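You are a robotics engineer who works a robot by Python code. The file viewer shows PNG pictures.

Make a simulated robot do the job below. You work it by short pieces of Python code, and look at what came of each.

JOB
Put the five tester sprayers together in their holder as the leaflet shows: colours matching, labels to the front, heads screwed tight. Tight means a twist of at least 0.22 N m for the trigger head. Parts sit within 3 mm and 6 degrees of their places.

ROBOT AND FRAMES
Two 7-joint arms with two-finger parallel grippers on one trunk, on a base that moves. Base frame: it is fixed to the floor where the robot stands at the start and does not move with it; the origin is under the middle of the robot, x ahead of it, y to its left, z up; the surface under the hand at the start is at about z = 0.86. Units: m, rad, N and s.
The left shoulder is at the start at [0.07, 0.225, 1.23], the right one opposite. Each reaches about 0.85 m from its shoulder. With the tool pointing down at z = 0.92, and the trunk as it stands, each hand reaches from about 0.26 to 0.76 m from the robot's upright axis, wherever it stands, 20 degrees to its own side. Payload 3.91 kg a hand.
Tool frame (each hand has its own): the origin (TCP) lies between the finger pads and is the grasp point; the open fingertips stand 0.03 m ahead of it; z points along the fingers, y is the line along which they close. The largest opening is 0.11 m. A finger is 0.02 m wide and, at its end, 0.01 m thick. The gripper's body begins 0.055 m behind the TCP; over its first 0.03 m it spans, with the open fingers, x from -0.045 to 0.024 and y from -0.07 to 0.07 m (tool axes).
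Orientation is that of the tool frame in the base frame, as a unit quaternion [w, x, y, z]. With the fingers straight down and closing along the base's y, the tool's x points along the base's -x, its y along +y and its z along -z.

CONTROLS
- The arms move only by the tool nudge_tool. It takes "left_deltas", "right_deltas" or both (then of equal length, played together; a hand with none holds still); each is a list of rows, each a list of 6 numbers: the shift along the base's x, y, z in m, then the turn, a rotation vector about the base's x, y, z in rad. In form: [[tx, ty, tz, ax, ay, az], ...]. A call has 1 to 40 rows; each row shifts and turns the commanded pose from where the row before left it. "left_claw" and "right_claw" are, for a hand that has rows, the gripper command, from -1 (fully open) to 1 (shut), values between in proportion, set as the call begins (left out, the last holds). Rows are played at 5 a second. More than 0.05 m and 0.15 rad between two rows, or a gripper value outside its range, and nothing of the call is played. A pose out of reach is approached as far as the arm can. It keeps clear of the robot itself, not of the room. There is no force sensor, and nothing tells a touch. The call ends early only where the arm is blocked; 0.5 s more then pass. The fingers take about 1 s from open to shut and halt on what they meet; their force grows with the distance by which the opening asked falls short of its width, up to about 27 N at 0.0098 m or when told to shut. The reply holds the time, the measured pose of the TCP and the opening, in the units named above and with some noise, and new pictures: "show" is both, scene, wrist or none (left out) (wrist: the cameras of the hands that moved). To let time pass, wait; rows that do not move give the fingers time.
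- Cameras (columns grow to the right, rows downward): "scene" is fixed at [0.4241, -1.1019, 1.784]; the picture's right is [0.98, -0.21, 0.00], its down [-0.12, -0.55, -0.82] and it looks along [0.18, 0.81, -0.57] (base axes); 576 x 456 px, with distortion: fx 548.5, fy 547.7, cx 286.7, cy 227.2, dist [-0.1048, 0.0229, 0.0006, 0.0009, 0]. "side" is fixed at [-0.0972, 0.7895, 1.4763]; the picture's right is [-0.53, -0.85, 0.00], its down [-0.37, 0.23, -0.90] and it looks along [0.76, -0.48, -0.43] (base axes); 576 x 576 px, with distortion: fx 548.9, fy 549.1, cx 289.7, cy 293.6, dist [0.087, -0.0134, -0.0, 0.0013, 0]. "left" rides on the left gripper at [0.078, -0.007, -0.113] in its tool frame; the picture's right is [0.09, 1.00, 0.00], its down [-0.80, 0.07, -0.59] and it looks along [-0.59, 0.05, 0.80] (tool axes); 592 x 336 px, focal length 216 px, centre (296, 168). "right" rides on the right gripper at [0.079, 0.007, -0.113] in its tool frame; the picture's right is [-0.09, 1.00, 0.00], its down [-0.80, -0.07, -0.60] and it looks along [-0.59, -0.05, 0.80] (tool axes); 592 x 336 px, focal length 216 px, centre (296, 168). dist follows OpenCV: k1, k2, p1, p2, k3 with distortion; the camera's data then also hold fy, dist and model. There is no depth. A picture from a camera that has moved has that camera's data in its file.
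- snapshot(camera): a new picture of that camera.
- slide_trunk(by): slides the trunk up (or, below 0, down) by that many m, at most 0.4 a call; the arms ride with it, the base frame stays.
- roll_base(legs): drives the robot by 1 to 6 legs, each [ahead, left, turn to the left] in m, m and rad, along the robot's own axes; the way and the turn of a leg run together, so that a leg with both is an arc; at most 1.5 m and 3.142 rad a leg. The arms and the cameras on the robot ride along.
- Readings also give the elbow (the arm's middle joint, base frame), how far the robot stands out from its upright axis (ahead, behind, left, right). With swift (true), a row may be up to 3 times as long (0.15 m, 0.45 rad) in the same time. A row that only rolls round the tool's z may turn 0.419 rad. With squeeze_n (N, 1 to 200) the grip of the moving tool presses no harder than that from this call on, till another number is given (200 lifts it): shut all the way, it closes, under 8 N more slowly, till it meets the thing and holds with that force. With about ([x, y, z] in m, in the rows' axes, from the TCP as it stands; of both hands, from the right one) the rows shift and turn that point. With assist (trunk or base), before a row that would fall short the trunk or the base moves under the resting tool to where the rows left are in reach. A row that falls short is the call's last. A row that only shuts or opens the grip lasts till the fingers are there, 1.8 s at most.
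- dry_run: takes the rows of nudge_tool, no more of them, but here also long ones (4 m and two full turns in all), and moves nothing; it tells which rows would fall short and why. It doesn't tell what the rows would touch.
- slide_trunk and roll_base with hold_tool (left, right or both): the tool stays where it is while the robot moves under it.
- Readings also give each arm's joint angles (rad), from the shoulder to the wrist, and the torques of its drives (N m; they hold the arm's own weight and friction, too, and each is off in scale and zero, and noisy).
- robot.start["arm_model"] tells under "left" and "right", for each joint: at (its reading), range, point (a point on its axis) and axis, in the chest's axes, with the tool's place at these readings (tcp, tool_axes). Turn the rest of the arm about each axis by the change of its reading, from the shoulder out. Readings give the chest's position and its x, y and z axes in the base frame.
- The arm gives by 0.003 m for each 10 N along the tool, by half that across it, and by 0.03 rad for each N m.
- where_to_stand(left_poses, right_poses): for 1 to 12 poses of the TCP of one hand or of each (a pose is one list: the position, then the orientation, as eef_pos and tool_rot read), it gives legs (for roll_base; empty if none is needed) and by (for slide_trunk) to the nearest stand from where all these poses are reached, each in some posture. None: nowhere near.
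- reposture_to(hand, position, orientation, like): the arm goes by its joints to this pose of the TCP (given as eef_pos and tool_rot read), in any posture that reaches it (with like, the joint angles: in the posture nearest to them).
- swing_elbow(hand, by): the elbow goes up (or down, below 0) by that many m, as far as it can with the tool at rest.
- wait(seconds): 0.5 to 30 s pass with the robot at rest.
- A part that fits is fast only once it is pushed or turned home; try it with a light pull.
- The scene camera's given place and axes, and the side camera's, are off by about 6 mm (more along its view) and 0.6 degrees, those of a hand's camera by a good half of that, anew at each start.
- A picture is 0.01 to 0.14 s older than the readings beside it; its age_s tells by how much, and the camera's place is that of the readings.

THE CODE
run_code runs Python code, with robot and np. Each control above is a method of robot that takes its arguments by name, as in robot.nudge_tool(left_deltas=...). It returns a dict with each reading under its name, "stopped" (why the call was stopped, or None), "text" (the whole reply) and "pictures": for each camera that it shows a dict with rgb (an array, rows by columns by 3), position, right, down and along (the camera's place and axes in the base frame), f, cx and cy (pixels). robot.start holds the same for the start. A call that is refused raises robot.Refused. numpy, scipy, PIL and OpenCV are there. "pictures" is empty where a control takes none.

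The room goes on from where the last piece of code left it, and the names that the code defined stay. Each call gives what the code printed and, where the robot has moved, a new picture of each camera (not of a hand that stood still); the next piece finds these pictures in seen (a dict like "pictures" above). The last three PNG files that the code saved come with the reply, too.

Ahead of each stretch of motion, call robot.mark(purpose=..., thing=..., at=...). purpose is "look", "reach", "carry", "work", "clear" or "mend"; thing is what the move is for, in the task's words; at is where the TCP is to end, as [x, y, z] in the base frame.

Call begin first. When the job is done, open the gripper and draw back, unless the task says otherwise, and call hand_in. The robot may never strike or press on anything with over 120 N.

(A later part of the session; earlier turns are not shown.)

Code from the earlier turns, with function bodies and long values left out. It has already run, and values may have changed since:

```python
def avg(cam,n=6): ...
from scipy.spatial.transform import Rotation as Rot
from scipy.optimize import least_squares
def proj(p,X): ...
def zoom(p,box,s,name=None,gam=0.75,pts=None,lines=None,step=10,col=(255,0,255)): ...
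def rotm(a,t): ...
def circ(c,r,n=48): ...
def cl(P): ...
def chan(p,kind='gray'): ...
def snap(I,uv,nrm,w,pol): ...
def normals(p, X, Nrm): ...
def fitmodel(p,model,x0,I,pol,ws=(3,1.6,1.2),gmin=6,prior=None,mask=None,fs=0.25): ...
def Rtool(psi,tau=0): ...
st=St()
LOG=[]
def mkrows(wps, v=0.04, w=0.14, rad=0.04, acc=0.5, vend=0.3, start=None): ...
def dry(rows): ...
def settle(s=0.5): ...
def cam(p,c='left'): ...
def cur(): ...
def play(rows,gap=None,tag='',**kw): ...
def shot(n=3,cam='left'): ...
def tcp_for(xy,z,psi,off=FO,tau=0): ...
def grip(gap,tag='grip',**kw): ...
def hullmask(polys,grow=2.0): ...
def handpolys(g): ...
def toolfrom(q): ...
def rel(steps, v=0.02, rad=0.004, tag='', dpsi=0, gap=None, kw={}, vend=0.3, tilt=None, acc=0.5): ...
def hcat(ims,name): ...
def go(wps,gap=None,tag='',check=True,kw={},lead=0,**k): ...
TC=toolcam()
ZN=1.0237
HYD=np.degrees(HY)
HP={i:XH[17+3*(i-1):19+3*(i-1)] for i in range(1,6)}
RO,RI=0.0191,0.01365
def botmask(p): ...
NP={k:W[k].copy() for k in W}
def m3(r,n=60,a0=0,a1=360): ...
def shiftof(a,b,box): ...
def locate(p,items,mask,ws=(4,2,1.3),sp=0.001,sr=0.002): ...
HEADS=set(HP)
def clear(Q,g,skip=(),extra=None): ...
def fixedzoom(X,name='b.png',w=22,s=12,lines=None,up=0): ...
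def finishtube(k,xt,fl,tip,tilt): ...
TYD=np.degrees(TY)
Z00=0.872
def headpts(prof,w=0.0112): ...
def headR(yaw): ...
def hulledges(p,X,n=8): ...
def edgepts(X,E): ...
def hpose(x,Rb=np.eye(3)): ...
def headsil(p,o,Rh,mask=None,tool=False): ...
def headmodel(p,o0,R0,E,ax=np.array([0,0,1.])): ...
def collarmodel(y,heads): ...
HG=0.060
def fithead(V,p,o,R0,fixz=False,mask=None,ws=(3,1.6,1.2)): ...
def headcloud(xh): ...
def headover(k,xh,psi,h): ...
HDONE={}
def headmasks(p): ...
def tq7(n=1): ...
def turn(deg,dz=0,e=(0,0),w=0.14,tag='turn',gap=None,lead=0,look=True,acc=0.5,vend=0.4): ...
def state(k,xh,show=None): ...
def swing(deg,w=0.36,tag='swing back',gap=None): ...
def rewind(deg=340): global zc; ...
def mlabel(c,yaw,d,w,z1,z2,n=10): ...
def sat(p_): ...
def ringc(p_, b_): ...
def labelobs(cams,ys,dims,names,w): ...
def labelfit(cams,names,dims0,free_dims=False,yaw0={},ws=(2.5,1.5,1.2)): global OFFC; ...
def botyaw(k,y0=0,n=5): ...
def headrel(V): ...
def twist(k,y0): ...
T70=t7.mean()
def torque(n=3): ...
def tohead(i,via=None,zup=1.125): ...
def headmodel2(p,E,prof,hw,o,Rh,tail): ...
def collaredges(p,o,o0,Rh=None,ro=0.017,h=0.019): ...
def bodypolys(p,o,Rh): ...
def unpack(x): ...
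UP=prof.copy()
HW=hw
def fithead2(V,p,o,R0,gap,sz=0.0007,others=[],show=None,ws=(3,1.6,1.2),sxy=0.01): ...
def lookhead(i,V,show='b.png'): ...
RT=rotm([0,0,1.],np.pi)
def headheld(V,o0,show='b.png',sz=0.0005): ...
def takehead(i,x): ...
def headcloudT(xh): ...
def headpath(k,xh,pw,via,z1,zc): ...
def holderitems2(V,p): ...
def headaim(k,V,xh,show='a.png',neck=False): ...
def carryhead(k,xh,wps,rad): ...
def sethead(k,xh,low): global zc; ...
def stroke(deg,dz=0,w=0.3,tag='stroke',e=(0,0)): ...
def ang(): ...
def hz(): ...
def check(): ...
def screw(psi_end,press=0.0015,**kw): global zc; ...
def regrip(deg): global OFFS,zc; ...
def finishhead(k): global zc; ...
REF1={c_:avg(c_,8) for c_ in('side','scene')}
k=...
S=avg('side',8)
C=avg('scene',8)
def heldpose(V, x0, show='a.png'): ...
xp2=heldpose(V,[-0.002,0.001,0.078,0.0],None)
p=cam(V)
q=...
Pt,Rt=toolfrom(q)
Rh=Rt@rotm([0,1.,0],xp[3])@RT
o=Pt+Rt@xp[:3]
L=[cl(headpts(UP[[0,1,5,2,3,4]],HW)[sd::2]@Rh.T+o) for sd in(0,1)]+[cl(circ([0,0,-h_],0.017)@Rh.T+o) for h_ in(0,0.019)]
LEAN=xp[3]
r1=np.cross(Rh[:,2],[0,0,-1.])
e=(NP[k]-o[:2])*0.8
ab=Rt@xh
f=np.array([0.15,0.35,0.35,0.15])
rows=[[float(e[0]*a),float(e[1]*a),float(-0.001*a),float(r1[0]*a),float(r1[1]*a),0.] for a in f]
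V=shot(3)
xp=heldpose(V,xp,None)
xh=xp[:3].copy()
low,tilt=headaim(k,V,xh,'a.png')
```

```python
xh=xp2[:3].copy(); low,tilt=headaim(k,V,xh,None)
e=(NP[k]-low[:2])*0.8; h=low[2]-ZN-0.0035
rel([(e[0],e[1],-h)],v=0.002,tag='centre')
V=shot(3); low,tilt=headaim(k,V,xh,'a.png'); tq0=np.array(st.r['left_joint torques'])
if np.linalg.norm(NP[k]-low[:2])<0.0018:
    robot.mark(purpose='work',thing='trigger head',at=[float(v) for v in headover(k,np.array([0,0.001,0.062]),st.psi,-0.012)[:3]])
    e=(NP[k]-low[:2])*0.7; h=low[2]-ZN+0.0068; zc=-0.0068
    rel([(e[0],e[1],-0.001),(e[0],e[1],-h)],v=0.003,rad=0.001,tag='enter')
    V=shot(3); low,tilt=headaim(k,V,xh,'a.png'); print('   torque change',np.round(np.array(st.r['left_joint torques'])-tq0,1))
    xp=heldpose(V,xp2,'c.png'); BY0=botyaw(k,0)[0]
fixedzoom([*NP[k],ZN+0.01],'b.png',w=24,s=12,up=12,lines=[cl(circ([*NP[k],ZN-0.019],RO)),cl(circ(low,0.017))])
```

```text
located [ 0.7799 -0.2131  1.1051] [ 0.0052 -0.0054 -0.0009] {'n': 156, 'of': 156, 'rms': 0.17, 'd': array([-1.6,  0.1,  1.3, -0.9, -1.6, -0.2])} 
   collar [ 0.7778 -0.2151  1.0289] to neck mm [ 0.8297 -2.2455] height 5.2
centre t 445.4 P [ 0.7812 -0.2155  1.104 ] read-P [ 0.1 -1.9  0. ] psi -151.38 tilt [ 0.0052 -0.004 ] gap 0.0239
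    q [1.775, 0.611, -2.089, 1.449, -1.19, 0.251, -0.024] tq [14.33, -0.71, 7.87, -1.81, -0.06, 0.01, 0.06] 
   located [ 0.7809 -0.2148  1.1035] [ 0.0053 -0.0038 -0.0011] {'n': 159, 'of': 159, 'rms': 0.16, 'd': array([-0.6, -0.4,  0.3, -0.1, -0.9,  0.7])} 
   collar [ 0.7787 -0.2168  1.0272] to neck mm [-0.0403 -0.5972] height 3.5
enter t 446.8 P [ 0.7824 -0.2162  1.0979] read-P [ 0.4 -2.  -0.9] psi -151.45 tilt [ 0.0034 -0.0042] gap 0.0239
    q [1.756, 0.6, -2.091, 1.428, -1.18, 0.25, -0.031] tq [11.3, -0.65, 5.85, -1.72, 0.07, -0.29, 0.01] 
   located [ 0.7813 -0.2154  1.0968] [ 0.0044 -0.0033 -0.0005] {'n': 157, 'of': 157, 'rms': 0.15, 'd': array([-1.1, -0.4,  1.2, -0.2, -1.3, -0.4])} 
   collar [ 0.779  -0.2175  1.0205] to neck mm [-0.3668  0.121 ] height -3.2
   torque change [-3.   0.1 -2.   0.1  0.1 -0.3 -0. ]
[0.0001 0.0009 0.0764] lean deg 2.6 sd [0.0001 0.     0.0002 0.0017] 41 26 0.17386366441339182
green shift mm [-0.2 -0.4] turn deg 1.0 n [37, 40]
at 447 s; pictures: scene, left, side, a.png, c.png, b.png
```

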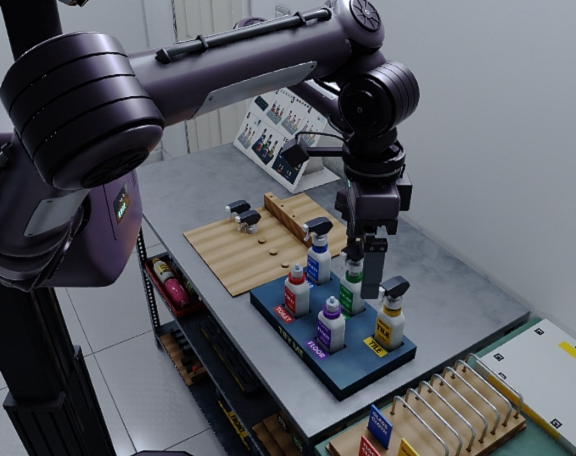

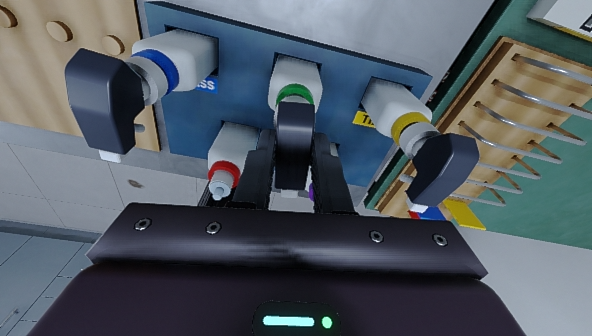

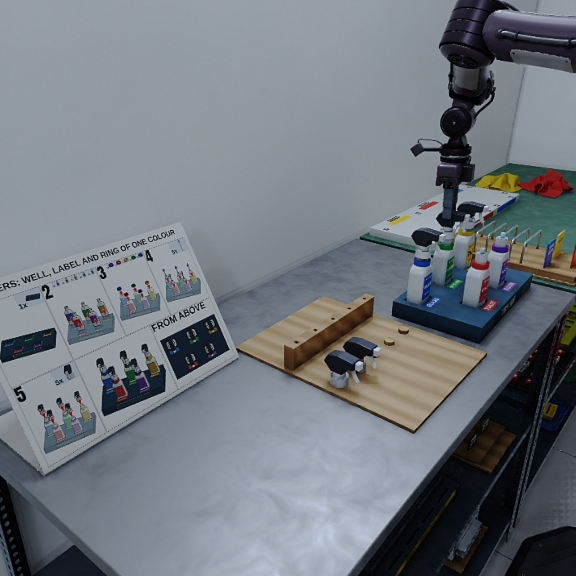

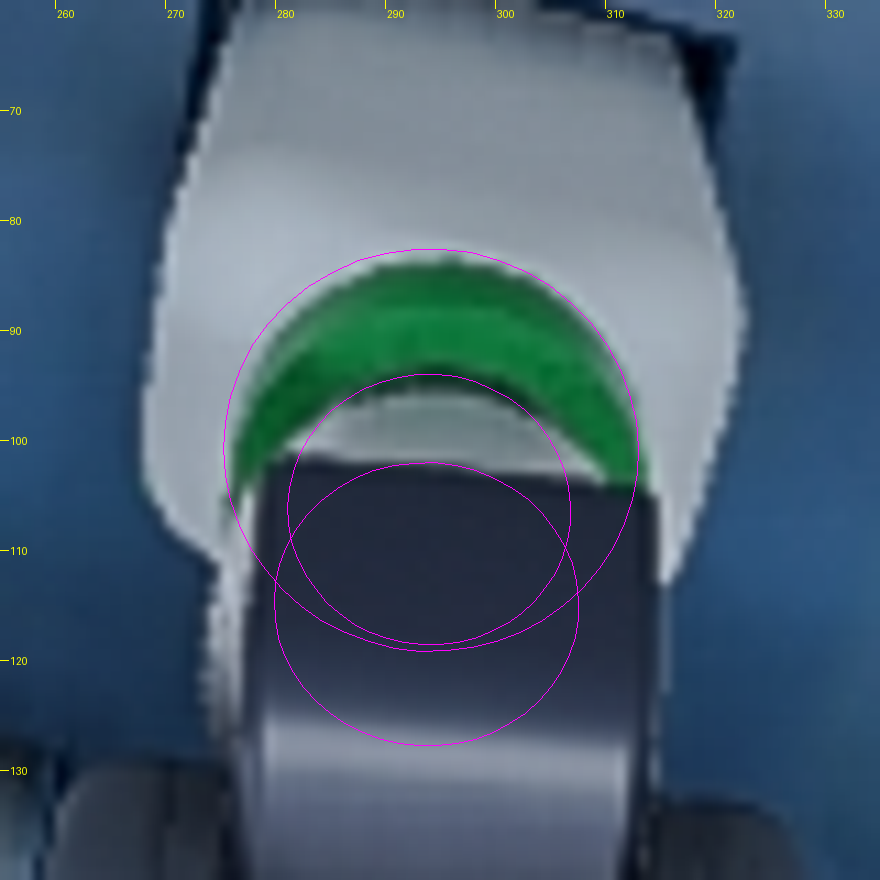

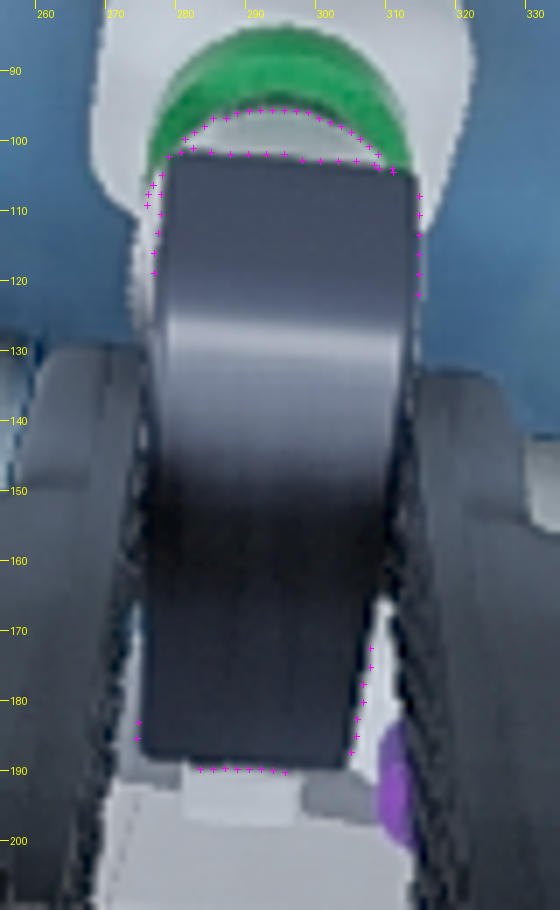

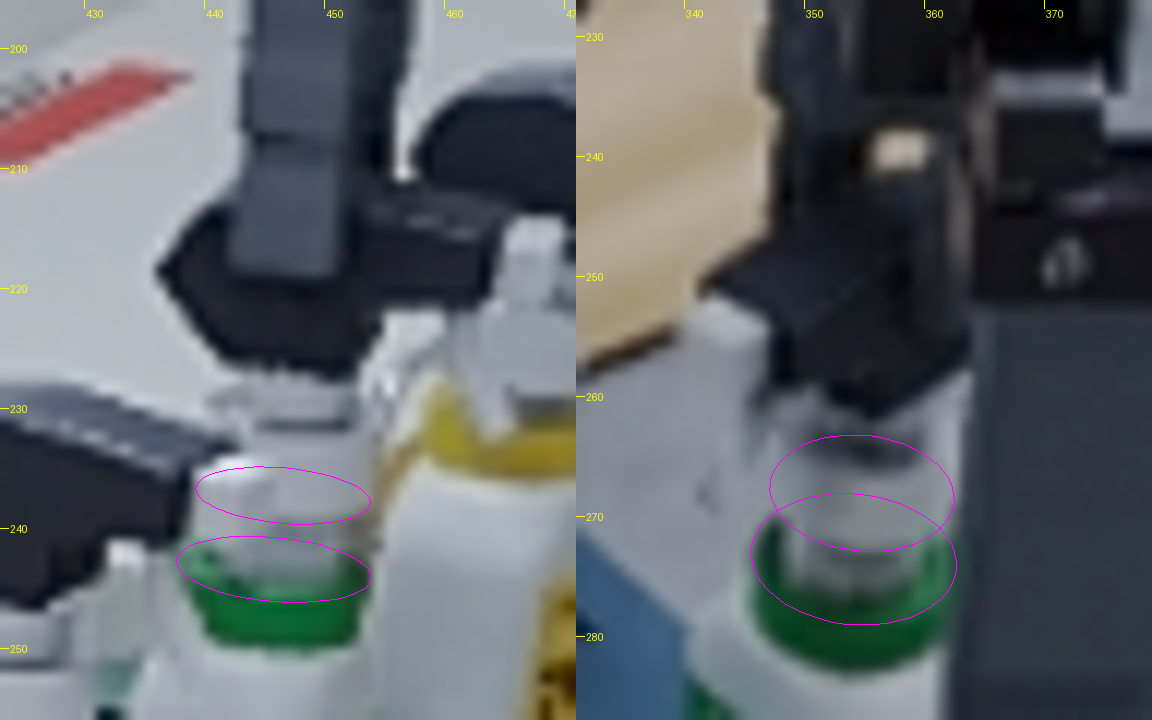

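```python
OFFS=-180; H0=low[2]-ZN; A0_=ang(); PS0=st.psi
d=np.radians(-318-st.psi); n=int(np.ceil(abs(d)/0.14))+2; f=np.array([0.35,0.75]+[1.]*(n-4)+[0.75,0.35]); f/=f.sum()
ab=cur()[1]@xh; dz=0.0002; zc+=dz
rows=[[0.,0.,float(dz*a),0.,0.,float(d*a)] for a in f]; print(np.abs(d*f).max(),dry(rows))
st.psi+=np.degrees(d); r=play(rows,None,'stroke',about=[float(v) for v in ab]); low=check()
play([[0,0,float(hz()-zc),0,0,0]],0.11,'open'); zc=hz()
V=shot(3); low,tilt=headaim(k,V,xh,None); print(st.r['left_finger_gap'])
fixedzoom([*NP[k],ZN+0.01],'b.png',w=24,s=12,up=12,lines=[cl(circ([*NP[k],ZN-0.019],RO)),cl(circ([*NP[k],ZN+hz()],0.017))])
```

```text
0.13711935360120056 None
stroke t 452.1 P [ 0.7756 -0.2221  1.0962] read-P [ 1.8 -0.9 -0.4] psi -318.04 tilt [-0.0009  0.0048] gap 0.0239
    q [1.887, 0.532, -2.283, 1.536, -1.045, 0.244, -2.789] tq [13.48, -0.53, 6.48, -2.08, 0.17, -0.35, 0.03] 
   located [ 0.7774 -0.2217  1.0953] [-0.0005  0.003  -0.0005] {'n': 172, 'of': 183, 'rms': 0.18, 'd': array([-0.8,  0.4,  1.8, -1.5, -1.2, -0.3])} 
   collar [ 0.779  -0.2188  1.019 ] to neck mm [-0.3935  1.4043] height -4.7
   angle -158.7 expected height -4.4 cmd -6.6 twist -0.01 allow [0.349, -5.934]
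open t 453.4 P [ 0.7779 -0.2212  1.0957] read-P [ 0.5 -1.3 -1.1] psi -318.10 tilt [-0.0014  0.0038] gap 0.1093
    q [1.885, 0.532, -2.283, 1.536, -1.047, 0.243, -2.789] tq [14.39, 0.24, 7.36, -2.02, -0.01, -0.11, 0.04] 
   located [ 0.7781 -0.221   1.0946] [-0.0016  0.0031  0.0004] {'n': 165, 'of': 178, 'rms': 0.18, 'd': array([-0. , -0.5,  1. , -0.3, -0.2, -0.7])} 
   collar [ 0.7798 -0.2182  1.0183] to neck mm [-1.1209  0.792 ] height -5.4
0.1093
at 453 s; pictures: scene, left, side, b.png
```

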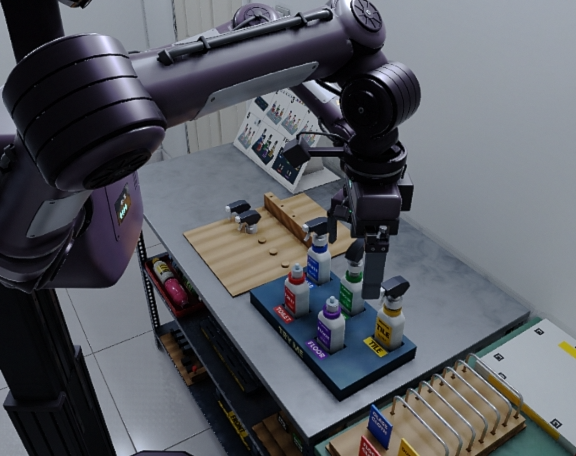

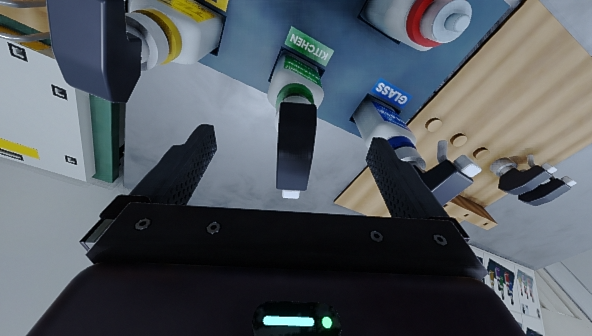

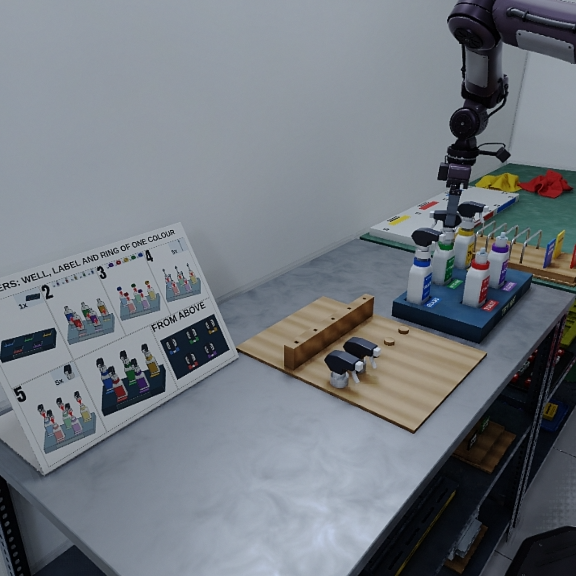

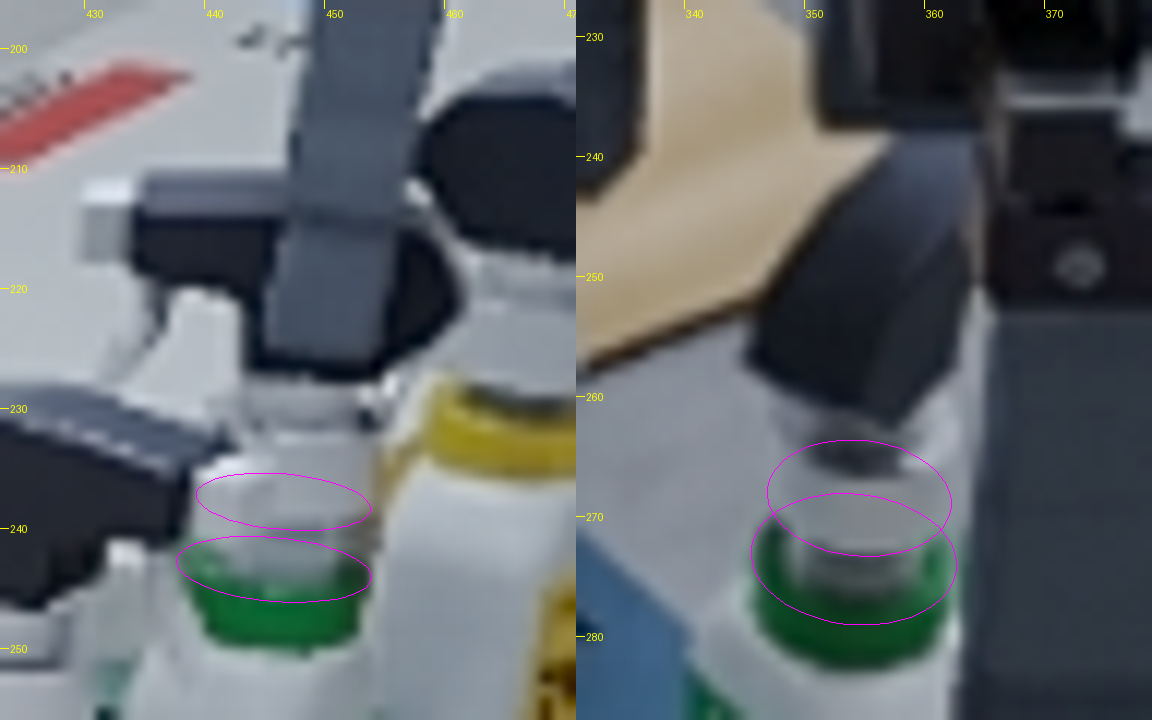

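```python
xh=np.array([-0.0003,0.001,0.0617])
Pl=np.array([0.7781,-0.221,1.0946]); tg=np.array(tcp_for(NP[k],ZN+hz(),st.psi,xh)[:3]); dP=tg-Pl
tv=-rotm([0,0,1.],np.radians(st.psi-PS0))@r1; print(dP,tv)
a0=[0.04,0.09,0.12,0.13]; f=[0.2,0.3,0.3,0.2]; rows=[]; Rc=np.eye(3)
for a_,f_ in zip(a0,f):
    Rrow=rotm([0,0,1.],a_)@Rot.from_rotvec(Rc@tv*f_).as_matrix(); Rc=rotm([0,0,1.],a_)@Rc
    rows.append([float(v) for v in np.r_[dP*f_,Rot.from_matrix(Rrow).as_rotvec()]])
tot=np.radians(340); rest=tot-sum(a0)-0.25-0.135-0.05; n=int(np.ceil((rest-0.25)/0.36))
rows+=[[0,0,0,0,0,float(a_)] for a_ in [0.25]+[(rest-0.25)/n]*n+[0.25,0.135,0.05]]
t=dry(rows); print(t,len(rows))
if t is None:
    st.psi+=340; st.tau=0; play(rows,None,'swing back'); grip(0,squeeze_n=200); OFFS+=360
    if st.r['left_finger_gap']<0.0252: low=screw(-318)
fixedzoom([*NP[k],ZN+0.0],'b.png',w=24,s=12,up=12,lines=[cl(circ([*NP[k],ZN-0.019],RO)),cl(circ([*NP[k],ZN+hz()],0.017))])
```

```text
[ 0.001   0.0027 -0.0136] [-0.0372  0.0365  0.    ]
None 22
swing back t 458.1 P [ 0.7804 -0.2195  1.0834] read-P [ 0.9  0.3 -1.7] psi 21.81 tilt [-0.0046  0.008 ] gap 0.1093
    q [1.587, 0.644, -1.857, 1.412, -1.297, 0.065, 2.936] tq [13.8, 0.57, 8.57, -0.31, -0.15, -0.08, 0.03] 
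grip t 459.7 P [ 0.7801 -0.2195  1.0836] read-P [ 0.9  0.2 -1.7] psi 21.87 tilt [-0.0052  0.0067] gap 0.0245
    q [1.587, 0.646, -1.855, 1.415, -1.297, 0.061, 2.937] tq [14.49, -0.15, 8.23, -1.01, -0.05, 0.02, 0.0] 
stroke t 464.6 P [ 0.7784 -0.219   1.078 ] read-P [ 1.2 -1.4  1.7] psi -317.83 tilt [-0.0066  0.0038] gap 0.0245
    q [1.847, 0.543, -2.288, 1.492, -1.011, 0.281, -2.822] tq [13.33, 0.09, 5.98, -2.34, 0.02, -0.23, -0.03] 
   located [ 0.7789 -0.2185  1.0783] [-0.0061  0.0025  0.0017] {'n': 180, 'of': 185, 'rms': 0.21, 'd': array([-0.1,  0.6,  0.2, -1.2,  0.5, -1.8])} 
   collar [ 0.7783 -0.2179  1.0166] to neck mm [0.3358 0.554 ] height -7.1
   angle -518.5 expected height -7.0 cmd -8.5 twist 0.05 allow [0.175, -6.109]
at 465 s; pictures: scene, left, side, b.png
```

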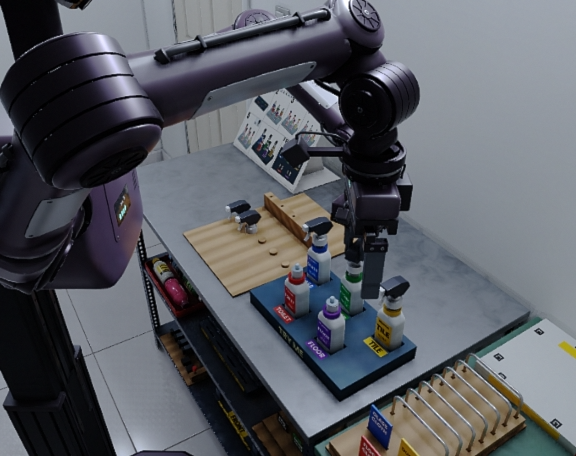

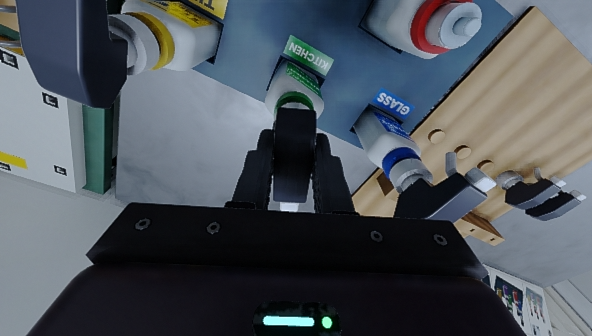

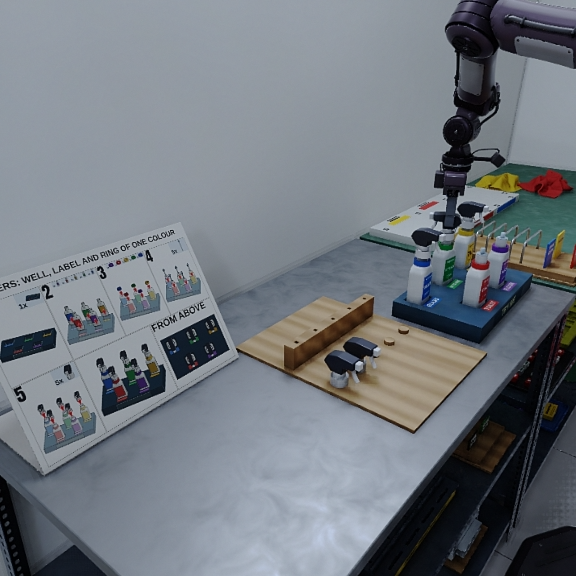

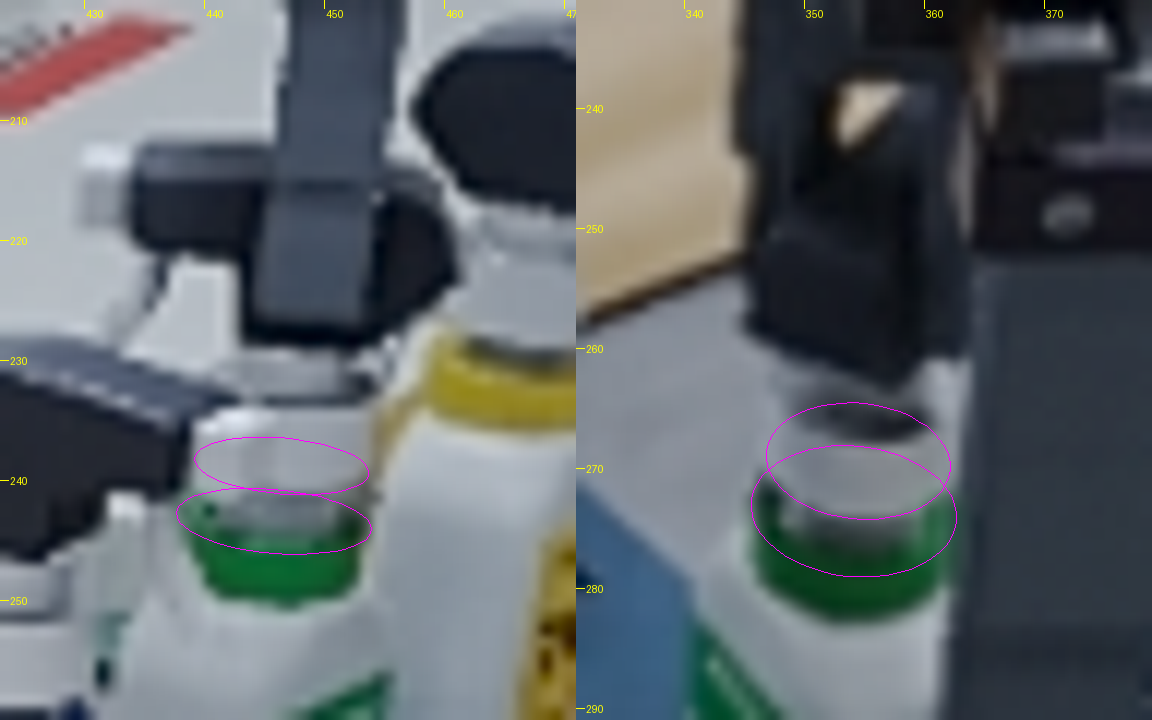

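```python
def lastturn(k,start):
    # start: hand minus bottle when the head was set on
    by=twist(k,-8)
    d=(start-8.0-8.9-0.9)-((ang()+180)%360-180); print('   final turn',round(d,1))
    turn(d,w=0.05); T=-(tq7()-T70)
    if T<0.38:
        by=twist(k,-8.7); turn(-min(6,max(1.5,(0.48-T)/0.055)),w=0.04)
    return finishhead(k)
START=A0_-BY0; print(START)
regrip(340); low=screw(-318)
regrip(340); low=screw(-1080+START-11+OFFS+HYD,press=0.0012)
print(lastturn(k,START))
```

```text
6.930176538726269
open t 465.7 P [ 0.7798 -0.2184  1.0802] read-P [ 0.9 -0.4 -1.3] psi -317.87 tilt [-0.0044  0.0085] gap 0.1097
    q [1.848, 0.541, -2.288, 1.489, -1.014, 0.286, -2.824] tq [14.45, -0.47, 7.1, -1.84, -0.04, 0.05, -0.02] 
swing back t 469.8 P [ 0.7781 -0.2188  1.0808] read-P [ 1.1 -0.3 -3. ] psi 22.43 tilt [-0.0033  0.0062] gap 0.1097
    q [1.588, 0.648, -1.855, 1.421, -1.3, 0.058, 2.951] tq [13.98, -0.16, 8.74, -0.91, -0.13, -0.07, 0.05] 
grip t 471.4 P [ 0.7783 -0.2189  1.0806] read-P [ 1.  -0.3 -2.9] psi 22.48 tilt [-0.0042  0.005 ] gap 0.0244
    q [1.587, 0.649, -1.854, 1.422, -1.3, 0.056, 2.951] tq [14.56, -0.18, 8.62, -0.23, -0.06, -0.01, 0.03] 
stroke t 476.5 P [ 0.7788 -0.2189  1.0766] read-P [-1.2  0.3 -1. ] psi -318.33 tilt [-0.0014 -0.0018] gap 0.0244
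    q [1.861, 0.525, -2.33, 1.501, -0.97, 0.286, -2.805] tq [13.95, -0.21, 6.54, -1.49, -0.01, 0.2, -0.04] 
   located [ 0.7783 -0.2186  1.0758] [-0.0013 -0.0017  0.0003] {'n': 168, 'of': 178, 'rms': 0.17, 'd': array([ 0.5, -0.6,  0.6, -0.1,  0.3, -0.2])} 
   collar [ 0.778  -0.2178  1.0141] to neck mm [0.682  0.3603] height -9.6
   angle -879.0 expected height -9.6 cmd -11.1 twist 0.06 allow [0.175, -6.109]
open t 477.7 P [ 0.7787 -0.2186  1.0772] read-P [ 1.  -1.   0.2] psi -318.36 tilt [-0.0048  0.0053] gap 0.1044
    q [1.861, 0.524, -2.33, 1.496, -0.974, 0.295, -2.81] tq [14.37, -0.82, 7.24, -2.13, -0.09, 0.06, -0.02] 
open t 478.0 P [ 0.7786 -0.2186  1.0773] read-P [ 1.1 -1.   0.1] psi -318.36 tilt [-0.0047  0.0051] gap 0.1099
    q [1.861, 0.524, -2.33, 1.496, -0.974, 0.295, -2.81] tq [14.24, -0.43, 7.18, -1.97, -0.05, 0.0, 0.03] 
swing back t 482.2 P [ 0.7788 -0.2172  1.0759] read-P [-0.6 -1.3 -0. ] psi 21.83 tilt [-0.0017  0.0076] gap 0.1099
    q [1.545, 0.651, -1.813, 1.407, -1.312, 0.026, 2.923] tq [14.38, 0.56, 8.4, -0.37, -0.03, 0.05, -0.03] 
grip t 483.6 P [ 0.7787 -0.2184  1.0768] read-P [-0.  -0.6 -0.6] psi 21.77 tilt [-0.004   0.0019] gap 0.0243
    q [1.545, 0.653, -1.812, 1.41, -1.309, 0.021, 2.925] tq [13.48, 0.54, 7.97, -0.1, -0.14, 0.16, 0.07] 
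stroke t 486.9 P [ 0.7784 -0.2193  1.0755] read-P [ 0.6  0.4 -0.8] psi -163.34 tilt [0.0061 0.0004] gap 0.0243
    q [1.777, 0.567, -2.194, 1.468, -1.079, 0.216, -0.166] tq [13.75, -0.18, 6.92, -1.37, 0.06, -0.32, -0.13] 
   located [ 0.7783 -0.217   1.075 ] [ 0.0069  0.0004 -0.0013] {'n': 166, 'of': 167, 'rms': 0.22, 'd': array([-2. , -0.8, -0. ,  0.3, -1.3,  0.6])} 
   collar [ 0.7783 -0.2177  1.0133] to neck mm [0.3673 0.2739] height -10.4
   angle -1084.0 expected height -11.1 cmd -12.3 twist 0.15 allow [2.967, -3.316]
green shift mm [-0.4  0.1] turn deg -7.9 n [40, 39]
   hand -4.0 head in fingers -0.6 bottle -7.9 head on bottle 3.4 (hand-bottle 4.0) torque -0.13 gap 0.0243 [0.0009 0.0004 0.0602] {'n': 37, 'of': 83, 'rms': 0.25}
   final turn -6.9
turn t 488.0 P [ 0.779  -0.2186  1.0757] read-P [ 0.1 -0.3 -1. ] psi -169.88 tilt [ 0.0046 -0.0012] gap 0.0243
    q [1.785, 0.562, -2.211, 1.471, -1.066, 0.225, -0.274] tq [14.05, -0.1, 7.18, -1.75, 0.12, -0.35, -0.28] 
green shift mm [-0.4  0.1] turn deg -8.3 n [40, 39]
   hand -10.5 head in fingers -1.1 bottle -8.3 head on bottle -3.2 (hand-bottle -2.2) torque -0.28 gap 0.0243 [0.001  0.0007 0.06  ] {'n': 36, 'of': 83, 'rms': 0.25}
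turn t 489.1 P [ 0.78   -0.218   1.0754] read-P [-0.8 -0.9 -0.7] psi -172.59 tilt [ 0.003  -0.0028] gap 0.0243
    q [1.749, 0.581, -2.15, 1.461, -1.107, 0.192, -0.347] tq [13.64, -0.79, 7.4, -1.56, 0.09, -0.22, -0.52] 
green shift mm [-0.4 -0. ] turn deg -8.4 n [40, 39]
   hand -13.2 head in fingers -0.6 bottle -8.4 head on bottle -5.4 (hand-bottle -4.8) torque -0.52 gap 0.0243 [0.0011 0.0007 0.0599] {'n': 38, 'of': 83, 'rms': 0.29}
   TWIST 0.54
turn t 490.3 P [ 0.7789 -0.2176  1.0757] read-P [-0.  -0.8 -1. ] psi -163.43 tilt [ 0.0031 -0.0042] gap 0.0243
    q [1.731, 0.597, -2.115, 1.466, -1.127, 0.169, -0.197] tq [13.78, -0.7, 7.84, -1.67, -0.21, 0.22, 0.06] 
green shift mm [-0.4 -0. ] turn deg 0.3 n [37, 40]
   hand -4.1 head in fingers -0.6 bottle 0.3 head on bottle -4.9 (hand-bottle -4.3) torque 0.06 gap 0.0243 [0.0011 0.0006 0.0598] {'n': 38, 'of': 83, 'rms': 0.29}
open t 491.0 P [ 0.779  -0.2174  1.0754] read-P [ 0.1 -2.  -0.5] psi -163.37 tilt [ 0.0009 -0.003 ] gap 0.0455
    q [1.73, 0.593, -2.114, 1.461, -1.129, 0.173, -0.197] tq [14.58, -0.03, 7.96, -1.43, -0.04, 0.06, -0.02] 
green shift mm [-0.4 -0.5] turn deg 0.3 n [37, 40]
   hand -4.0 head in fingers 0.3 bottle 0.3 head on bottle -4.0 (hand-bottle -4.4) torque -0.02 gap 0.0455 [-0.0003  0.0005  0.0628] {'n': 72, 'of': 83, 'rms': 0.27}
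True
at 491 s; pictures: scene, left, side, b.png
```

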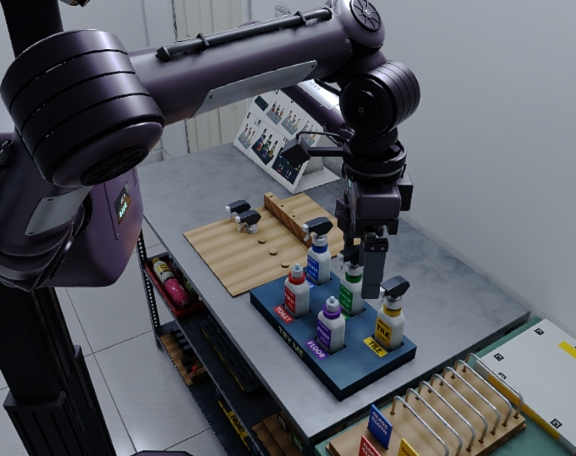

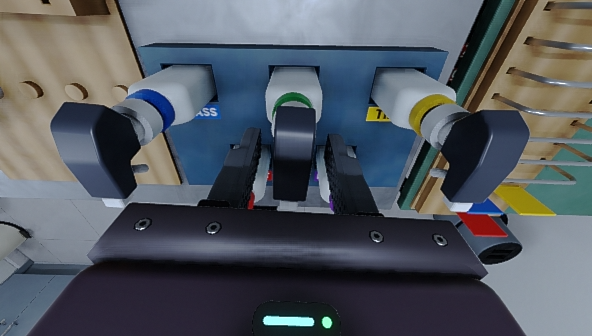

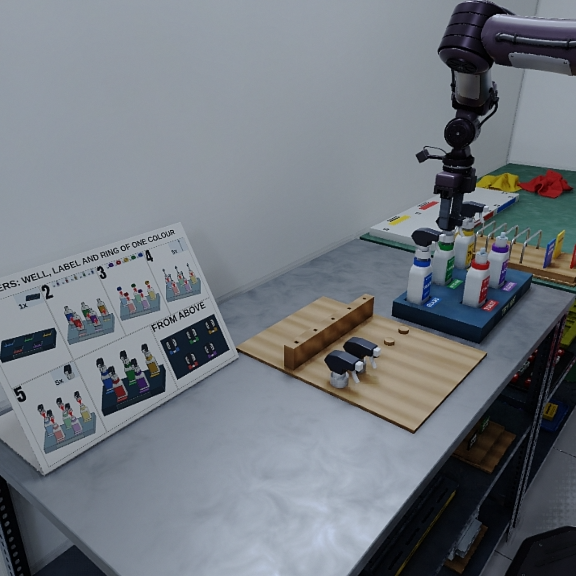

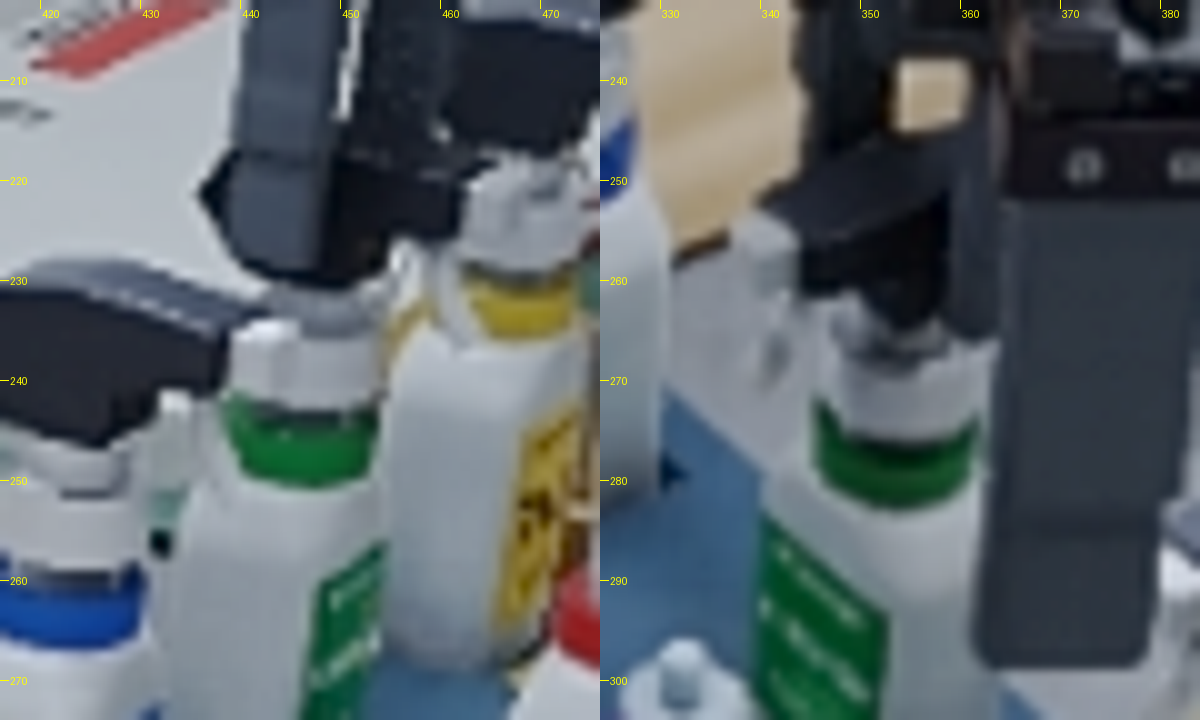

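```python
S=avg('side',8); C=avg('scene',8)
print('blue head since 60 s',shiftof(REF1['side'],S,(408,225,436,248)),shiftof(REF1['scene'],C,(298,214,316,238)))
HDONE['green']=HYD-4
def takehead(i,x):
    yaw=TYD-180+np.degrees(x[3]); t=tcp_for(x[:2],x[2]+HG+0.001,yaw); P=cur()[0]
    go([(t[0],t[1],P[2]-0.014,yaw),t],tag='down',v=0.011,rad=0.01,vend=0.2)
    grip(0,squeeze_n=200); settle(0.5)
    V=shot(3); Pa=np.mean([cur()[0],st.r['left_eef_pos'],LOG[-2][1],LOG[-2][0]['left_eef_pos']],0)
    o0=Rtool(st.psi).T@(np.array([x[0],x[1],Z00])-Pa); print('   expected',o0)
    HEADS.discard(i); return V,headheld(V,[o0[0],0.001,o0[2]])
def headpath(k,xh,pw,via,z1,zc):
    P=cur()[0]; t=headover(k,xh,pw,0.020)
    wps=[(P[0],P[1],z1,st.psi)]+[(*v_,pw) for v_ in via]+[(t[0],t[1],zc,pw),t]; rad=[0.05]+[0.05]*len(via)+[min(0.03,zc-t[2]-0.004)]
    rows,Q=mkrows(wps,rad=rad,acc=0.15,v=0.038); d=dry(rows); cc=clear(Q,0.0242,extra=headcloudT(xh)); print(len(rows),d,cc)
    cc.pop(k,None); return wps,rad,(d is None and min(list(cc.values())+[99])>12)
def carryhead(k,xh,wps,rad):
    robot.mark(purpose='carry',thing='trigger head',at=[float(v) for v in headover(k,xh,wps[-1][3],-0.0045)[:3]])
    go(wps,rad=rad,acc=0.15,v=0.038,tag='carry'); settle(0.5)
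    V=shot(3); x2=headheld(V,xh,None,sz=0.0003); low,tilt=headaim(k,V,xh)
    fixedzoom([*NP[k],ZN+0.01],'b.png',w=24,s=12,up=12,lines=[cl(circ([*NP[k],ZN],0.0125)),cl(circ(low,0.017))])
    return low
i=2; V=tohead(i,zup=1.132); x=lookhead(i,V,None)
if np.linalg.norm(x[:3]-np.r_[HP[i],Z00])<0.004:
    V,xf=takehead(i,x); xh=xf[:3].copy(); k='purple'
```

```text
blue head since 60 s (array([ 0.01, -0.02], dtype=float32), 1.0) (array([-0.04, -0.02], dtype=float32), 0.997)
18 {'H2': np.float64(13.8), 'blue': np.float64(19.4), 'H1': np.float64(20.6)}
to head t 495.1 P [0.6089 0.1835 0.975 ] read-P [ 0.5 -1.4 -1.7] psi -161.42 tilt [0.0068 0.0001] gap 0.0455
    q [1.478, 1.642, -2.136, 1.545, -0.911, 0.016, -1.127] tq [4.91, 1.61, 7.3, -0.49, -0.04, -0.13, -0.01] 
wait t 495.6 P [0.6092 0.1836 0.9746] read-P [ 0.5 -1.4 -1.6] psi -161.45 tilt [ 0.0069 -0.0007] gap 0.0455
    q [1.478, 1.641, -2.136, 1.543, -0.909, 0.016, -1.127] tq [4.23, 1.56, 7.13, -0.4, -0.1, -0.05, 0.02] 
head 2 [0.6089 0.1805 0.8722] vs map [-0.803  -1.6152  0.235 ] yaw 19.14 {'n': (68, 18), 'rms': 0.23}
down t 497.8 P [0.6108 0.18   0.9318] read-P [ 1.2 -2.2 -0.6] psi -160.97 tilt [-0.0048 -0.0033] gap 0.0455
    q [1.374, 1.524, -2.208, 1.461, -0.73, 0.075, -1.054] tq [5.4, 3.31, 5.95, -1.13, -0.08, -0.09, 0.07] 
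grip t 499.0 P [0.6106 0.1795 0.9319] read-P [-0.3 -0.5 -0.8] psi -160.55 tilt [-0.0069  0.0003] gap 0.0248
    q [1.372, 1.52, -2.208, 1.457, -0.731, 0.079, -1.047] tq [5.79, 2.13, 6.39, -0.55, 0.0, 0.14, 0.07] 
wait t 499.5 P [0.6106 0.1795 0.9319] read-P [-0.3 -0.5 -0.8] psi -160.56 tilt [-0.0065  0.0005] gap 0.0248
    q [1.372, 1.52, -2.208, 1.457, -0.733, 0.079, -1.047] tq [5.34, 1.86, 6.55, -0.46, 0.05, 0.26, 0.07] 
   expected [-0.001  -0.0017  0.0595]
   head in hand [-0.0006  0.0009  0.0596] turn 0.3 {'n': (48, 25), 'rms': 0.2}
at 500 s; pictures: scene, left, side, b.png
```

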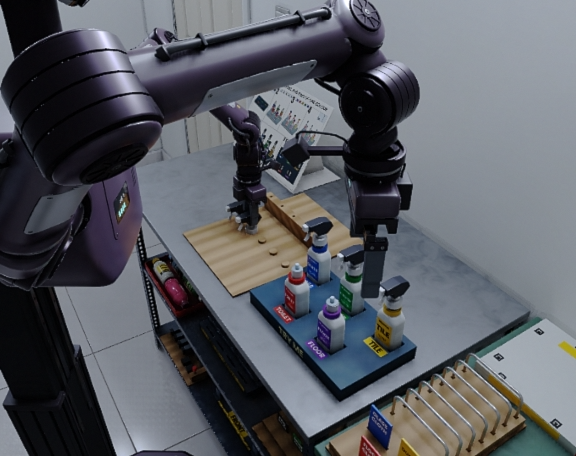

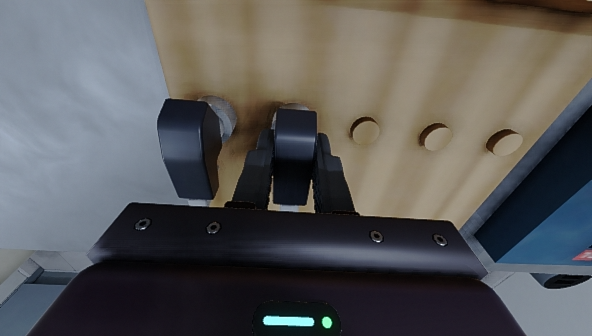

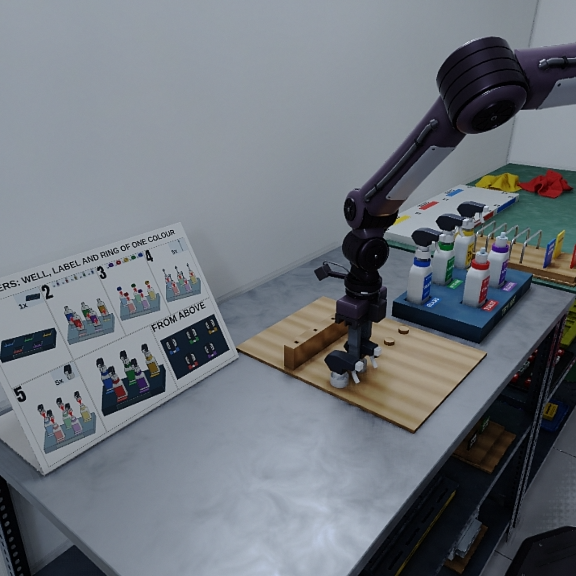

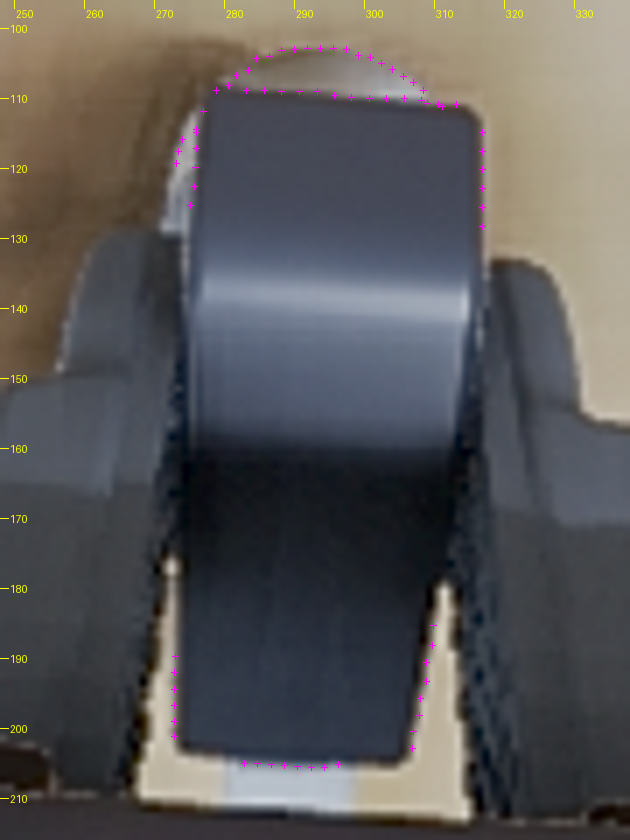

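```python
p=cam(V); Pt,Rt=cur()
x1,info=fithead2(V,p,np.r_[HP[1],Z00],headR(TYD),0.0248); print(x1,info)
pg=x1[:3]+np.r_[HP[2]-HP[1],0]; print('peg from H1, tool frame',Rt.T@(pg-Pt))
pe=[]
for j in (3,4,5):
    y,info=fitmodel(p,lambda y:m3(y[3])(y),[*HP[j],0.879,0.012],np.asarray(V['rgbf']),0,ws=(3,1.6,1.2),gmin=4,prior=[1,1,0.00002,0.001]); pe.append(info.pop('pts'))
    print(j,y,(y[:2]-HP[j])*1000,info,'peg 2 in tool',Rt.T@(np.r_[y[:2]+HP[2]-HP[j],Z00]-Pt))
xp=heldpose(V,[*xh,0],None)
zoom(p,(330,105,530,170),7,'a.png',pts=np.vstack(pe),gam=0.8)
```

```text
[0.589  0.2401 0.8721 0.004 ] {'n': (66, 34), 'rms': 0.23}
peg from H1, tool frame [-0.0005 -0.0014  0.0597]
3 [0.6303 0.1223 0.879  0.0125] [0.1211 0.0972] {'n': 36, 'of': 60, 'rms': 0.27} peg 2 in tool [ 0.0004 -0.0032  0.0598]
4 [0.6502 0.0645 0.879  0.0124] [-0.3045  2.1415] {'n': 36, 'of': 60, 'rms': 0.31} peg 2 in tool [ 0.0007 -0.0053  0.0598]
5 [0.6713 0.0075 0.879  0.0113] [0.0773 3.4284] {'n': 36, 'of': 60, 'rms': 0.23} peg 2 in tool [ 0.0015 -0.0064  0.0598]
[-0.0006  0.0009  0.0596] lean deg 0.1 sd [0.0001 0.     0.0001 0.0016] 46 24 0.21050874872041636
at 500 s; pictures: a.png
```

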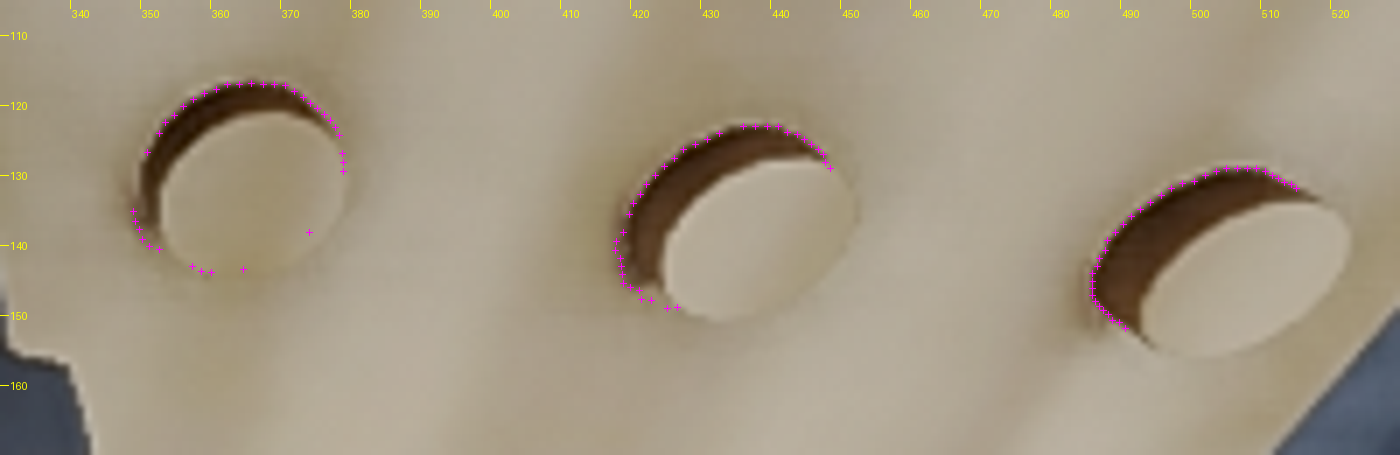

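```python
def carryhead2(k,xh,pw,via,z1,zc_,ease):
    P,R=cur(); t=headover(k,xh,pw,0.020); s=P+np.r_[ease,0]
    wps=[(s[0],s[1],z1,st.psi)]+[(*v_,pw) for v_ in via]+[(t[0],t[1],zc_,pw),t]; rad=[0.05]+[0.05]*len(via)+[min(0.03,zc_-t[2]-0.004)]
    rows,Q=mkrows(wps,rad=rad,acc=0.15,v=0.038,start=(s[0],s[1],s[2]+0.002,st.psi,0))
    e0=Rot.from_matrix(R@Rtool(st.psi).T).as_rotvec()
    rows=[[float(ease[0]),float(ease[1]),0.,0.,0.,0.],[0.,0.,0.002,0.,0.,0.]]+rows
    d=dry(rows); cc=clear(Q,0.0242,extra=headcloudT(xh)); print(len(rows),d,cc); cc.pop(k,None)
    if d is not None or min(list(cc.values())+[99])<14: return None
    robot.mark(purpose='carry',thing='trigger head',at=[float(v) for v in headover(k,xh,pw,-0.0045)[:3]])
    st.psi=pw; r=play(rows,None,'carry')
    if r['stopped']: raise RuntimeError('stopped')
    settle(0.5); V=shot(3); x2=headheld(V,xh,None,sz=0.0003); low,tilt=headaim(k,V,xh)
    fixedzoom([*NP[k],ZN+0.01],'b.png',w=24,s=12,up=12,lines=[cl(circ([*NP[k],ZN],0.0125)),cl(circ(low,0.017))])
    return low
ease=(Rt@[0,-0.002,0])[:2]; pw=HYD-180+8.5
for via,z1 in (([(0.625,0.0,1.13),(0.665,-0.17,1.145)],1.06),([(0.63,-0.05,1.15),(0.67,-0.2,1.15)],1.05)):
    low=carryhead2(k,xh,pw,via,z1,1.135,ease)
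    if low is not None: BY0=botyaw(k,0)[0]; break
```

```text
24 row 21, 22, 23, 24 (row 21: joint 1, 2 at its end (1 is at the shoulder); short by 0.011 m and 0.0 rad; another posture of the arm reaches the last pose; with assist the robot looks for a place from which the rows are in reach) {'purple': np.float64(7.0), 'blue': np.float64(19.3), 'H1': np.float64(24.4)}
24 row 21, 22, 23, 24 (row 21: joint 1, 2 at its end (1 is at the shoulder); short by 0.01 m and 0.0 rad; another posture of the arm reaches the last pose; with assist the robot looks for a place from which the rows are in reach) {'purple': np.float64(7.0), 'H1': np.float64(24.4), 'blue': np.float64(26.4)}
at 500 s; pictures: scene, side
```

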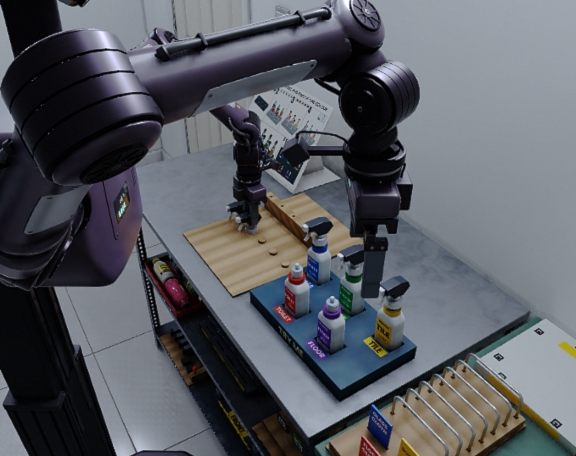

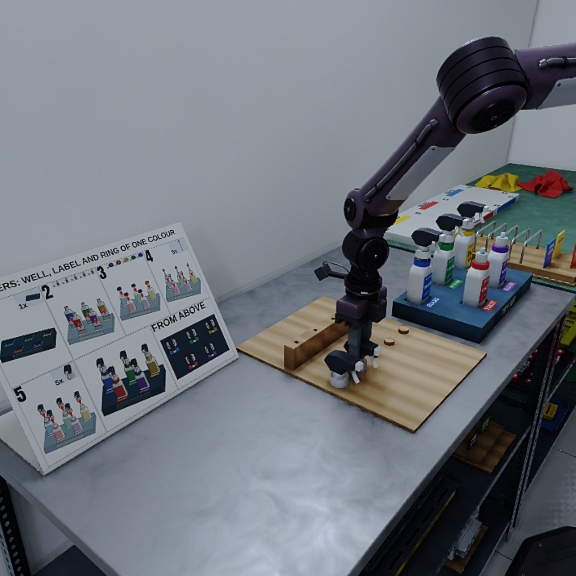

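```python
for via,z1 in (([(0.615,-0.03,1.10),(0.645,-0.19,1.125)],1.02),([(0.61,-0.05,1.08),(0.63,-0.16,1.122)],1.0),([(0.62,0.03,1.08),(0.635,-0.12,1.122)],1.0),([(0.60,-0.08,1.08),(0.62,-0.19,1.122)],0.99)):
    low=carryhead2(k,xh,pw,via,z1,1.124,ease)
    if low is not None: BY0=botyaw(k,0)[0]; break
```

```text
23 None {'purple': np.float64(7.0), 'red': np.float64(23.5), 'H1': np.float64(24.4)}
carry t 505.2 P [ 0.6967 -0.3143  1.103 ] read-P [ 0.6 -1.9  0.8] psi -151.00 tilt [-0.0046 -0.0005] gap 0.0245
    q [1.742, 0.463, -1.993, 1.686, -1.204, 0.106, 0.358] tq [13.15, 0.31, 8.63, -0.74, -0.06, -0.12, 0.01] 
wait t 505.7 P [ 0.6966 -0.3146  1.103 ] read-P [ 0.6 -1.9  0.8] psi -151.00 tilt [-0.0043 -0.0005] gap 0.0245
    q [1.742, 0.463, -1.993, 1.686, -1.204, 0.106, 0.358] tq [13.45, -0.16, 8.33, -1.09, -0.06, 0.02, 0.03] 
   head in hand [-0.0006  0.0009  0.0594] turn 0.2 {'n': (45, 23), 'rms': 0.26}
   located [ 0.6967 -0.3137  1.1025] [-0.0045 -0.0011 -0.0004] {'n': 196, 'of': 197, 'rms': 0.18, 'd': array([-0.7, -0.7,  0. ,  0.4,  0.2,  0.7])} 
   collar [ 0.6967 -0.3151  1.0429] to neck mm [ 1.5815 -1.4463] height 19.2
purple shift mm [-0.1 -0.1] turn deg 0.0 n [33, 36]
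at 506 s; pictures: scene, left, side, a.png, b.png
```

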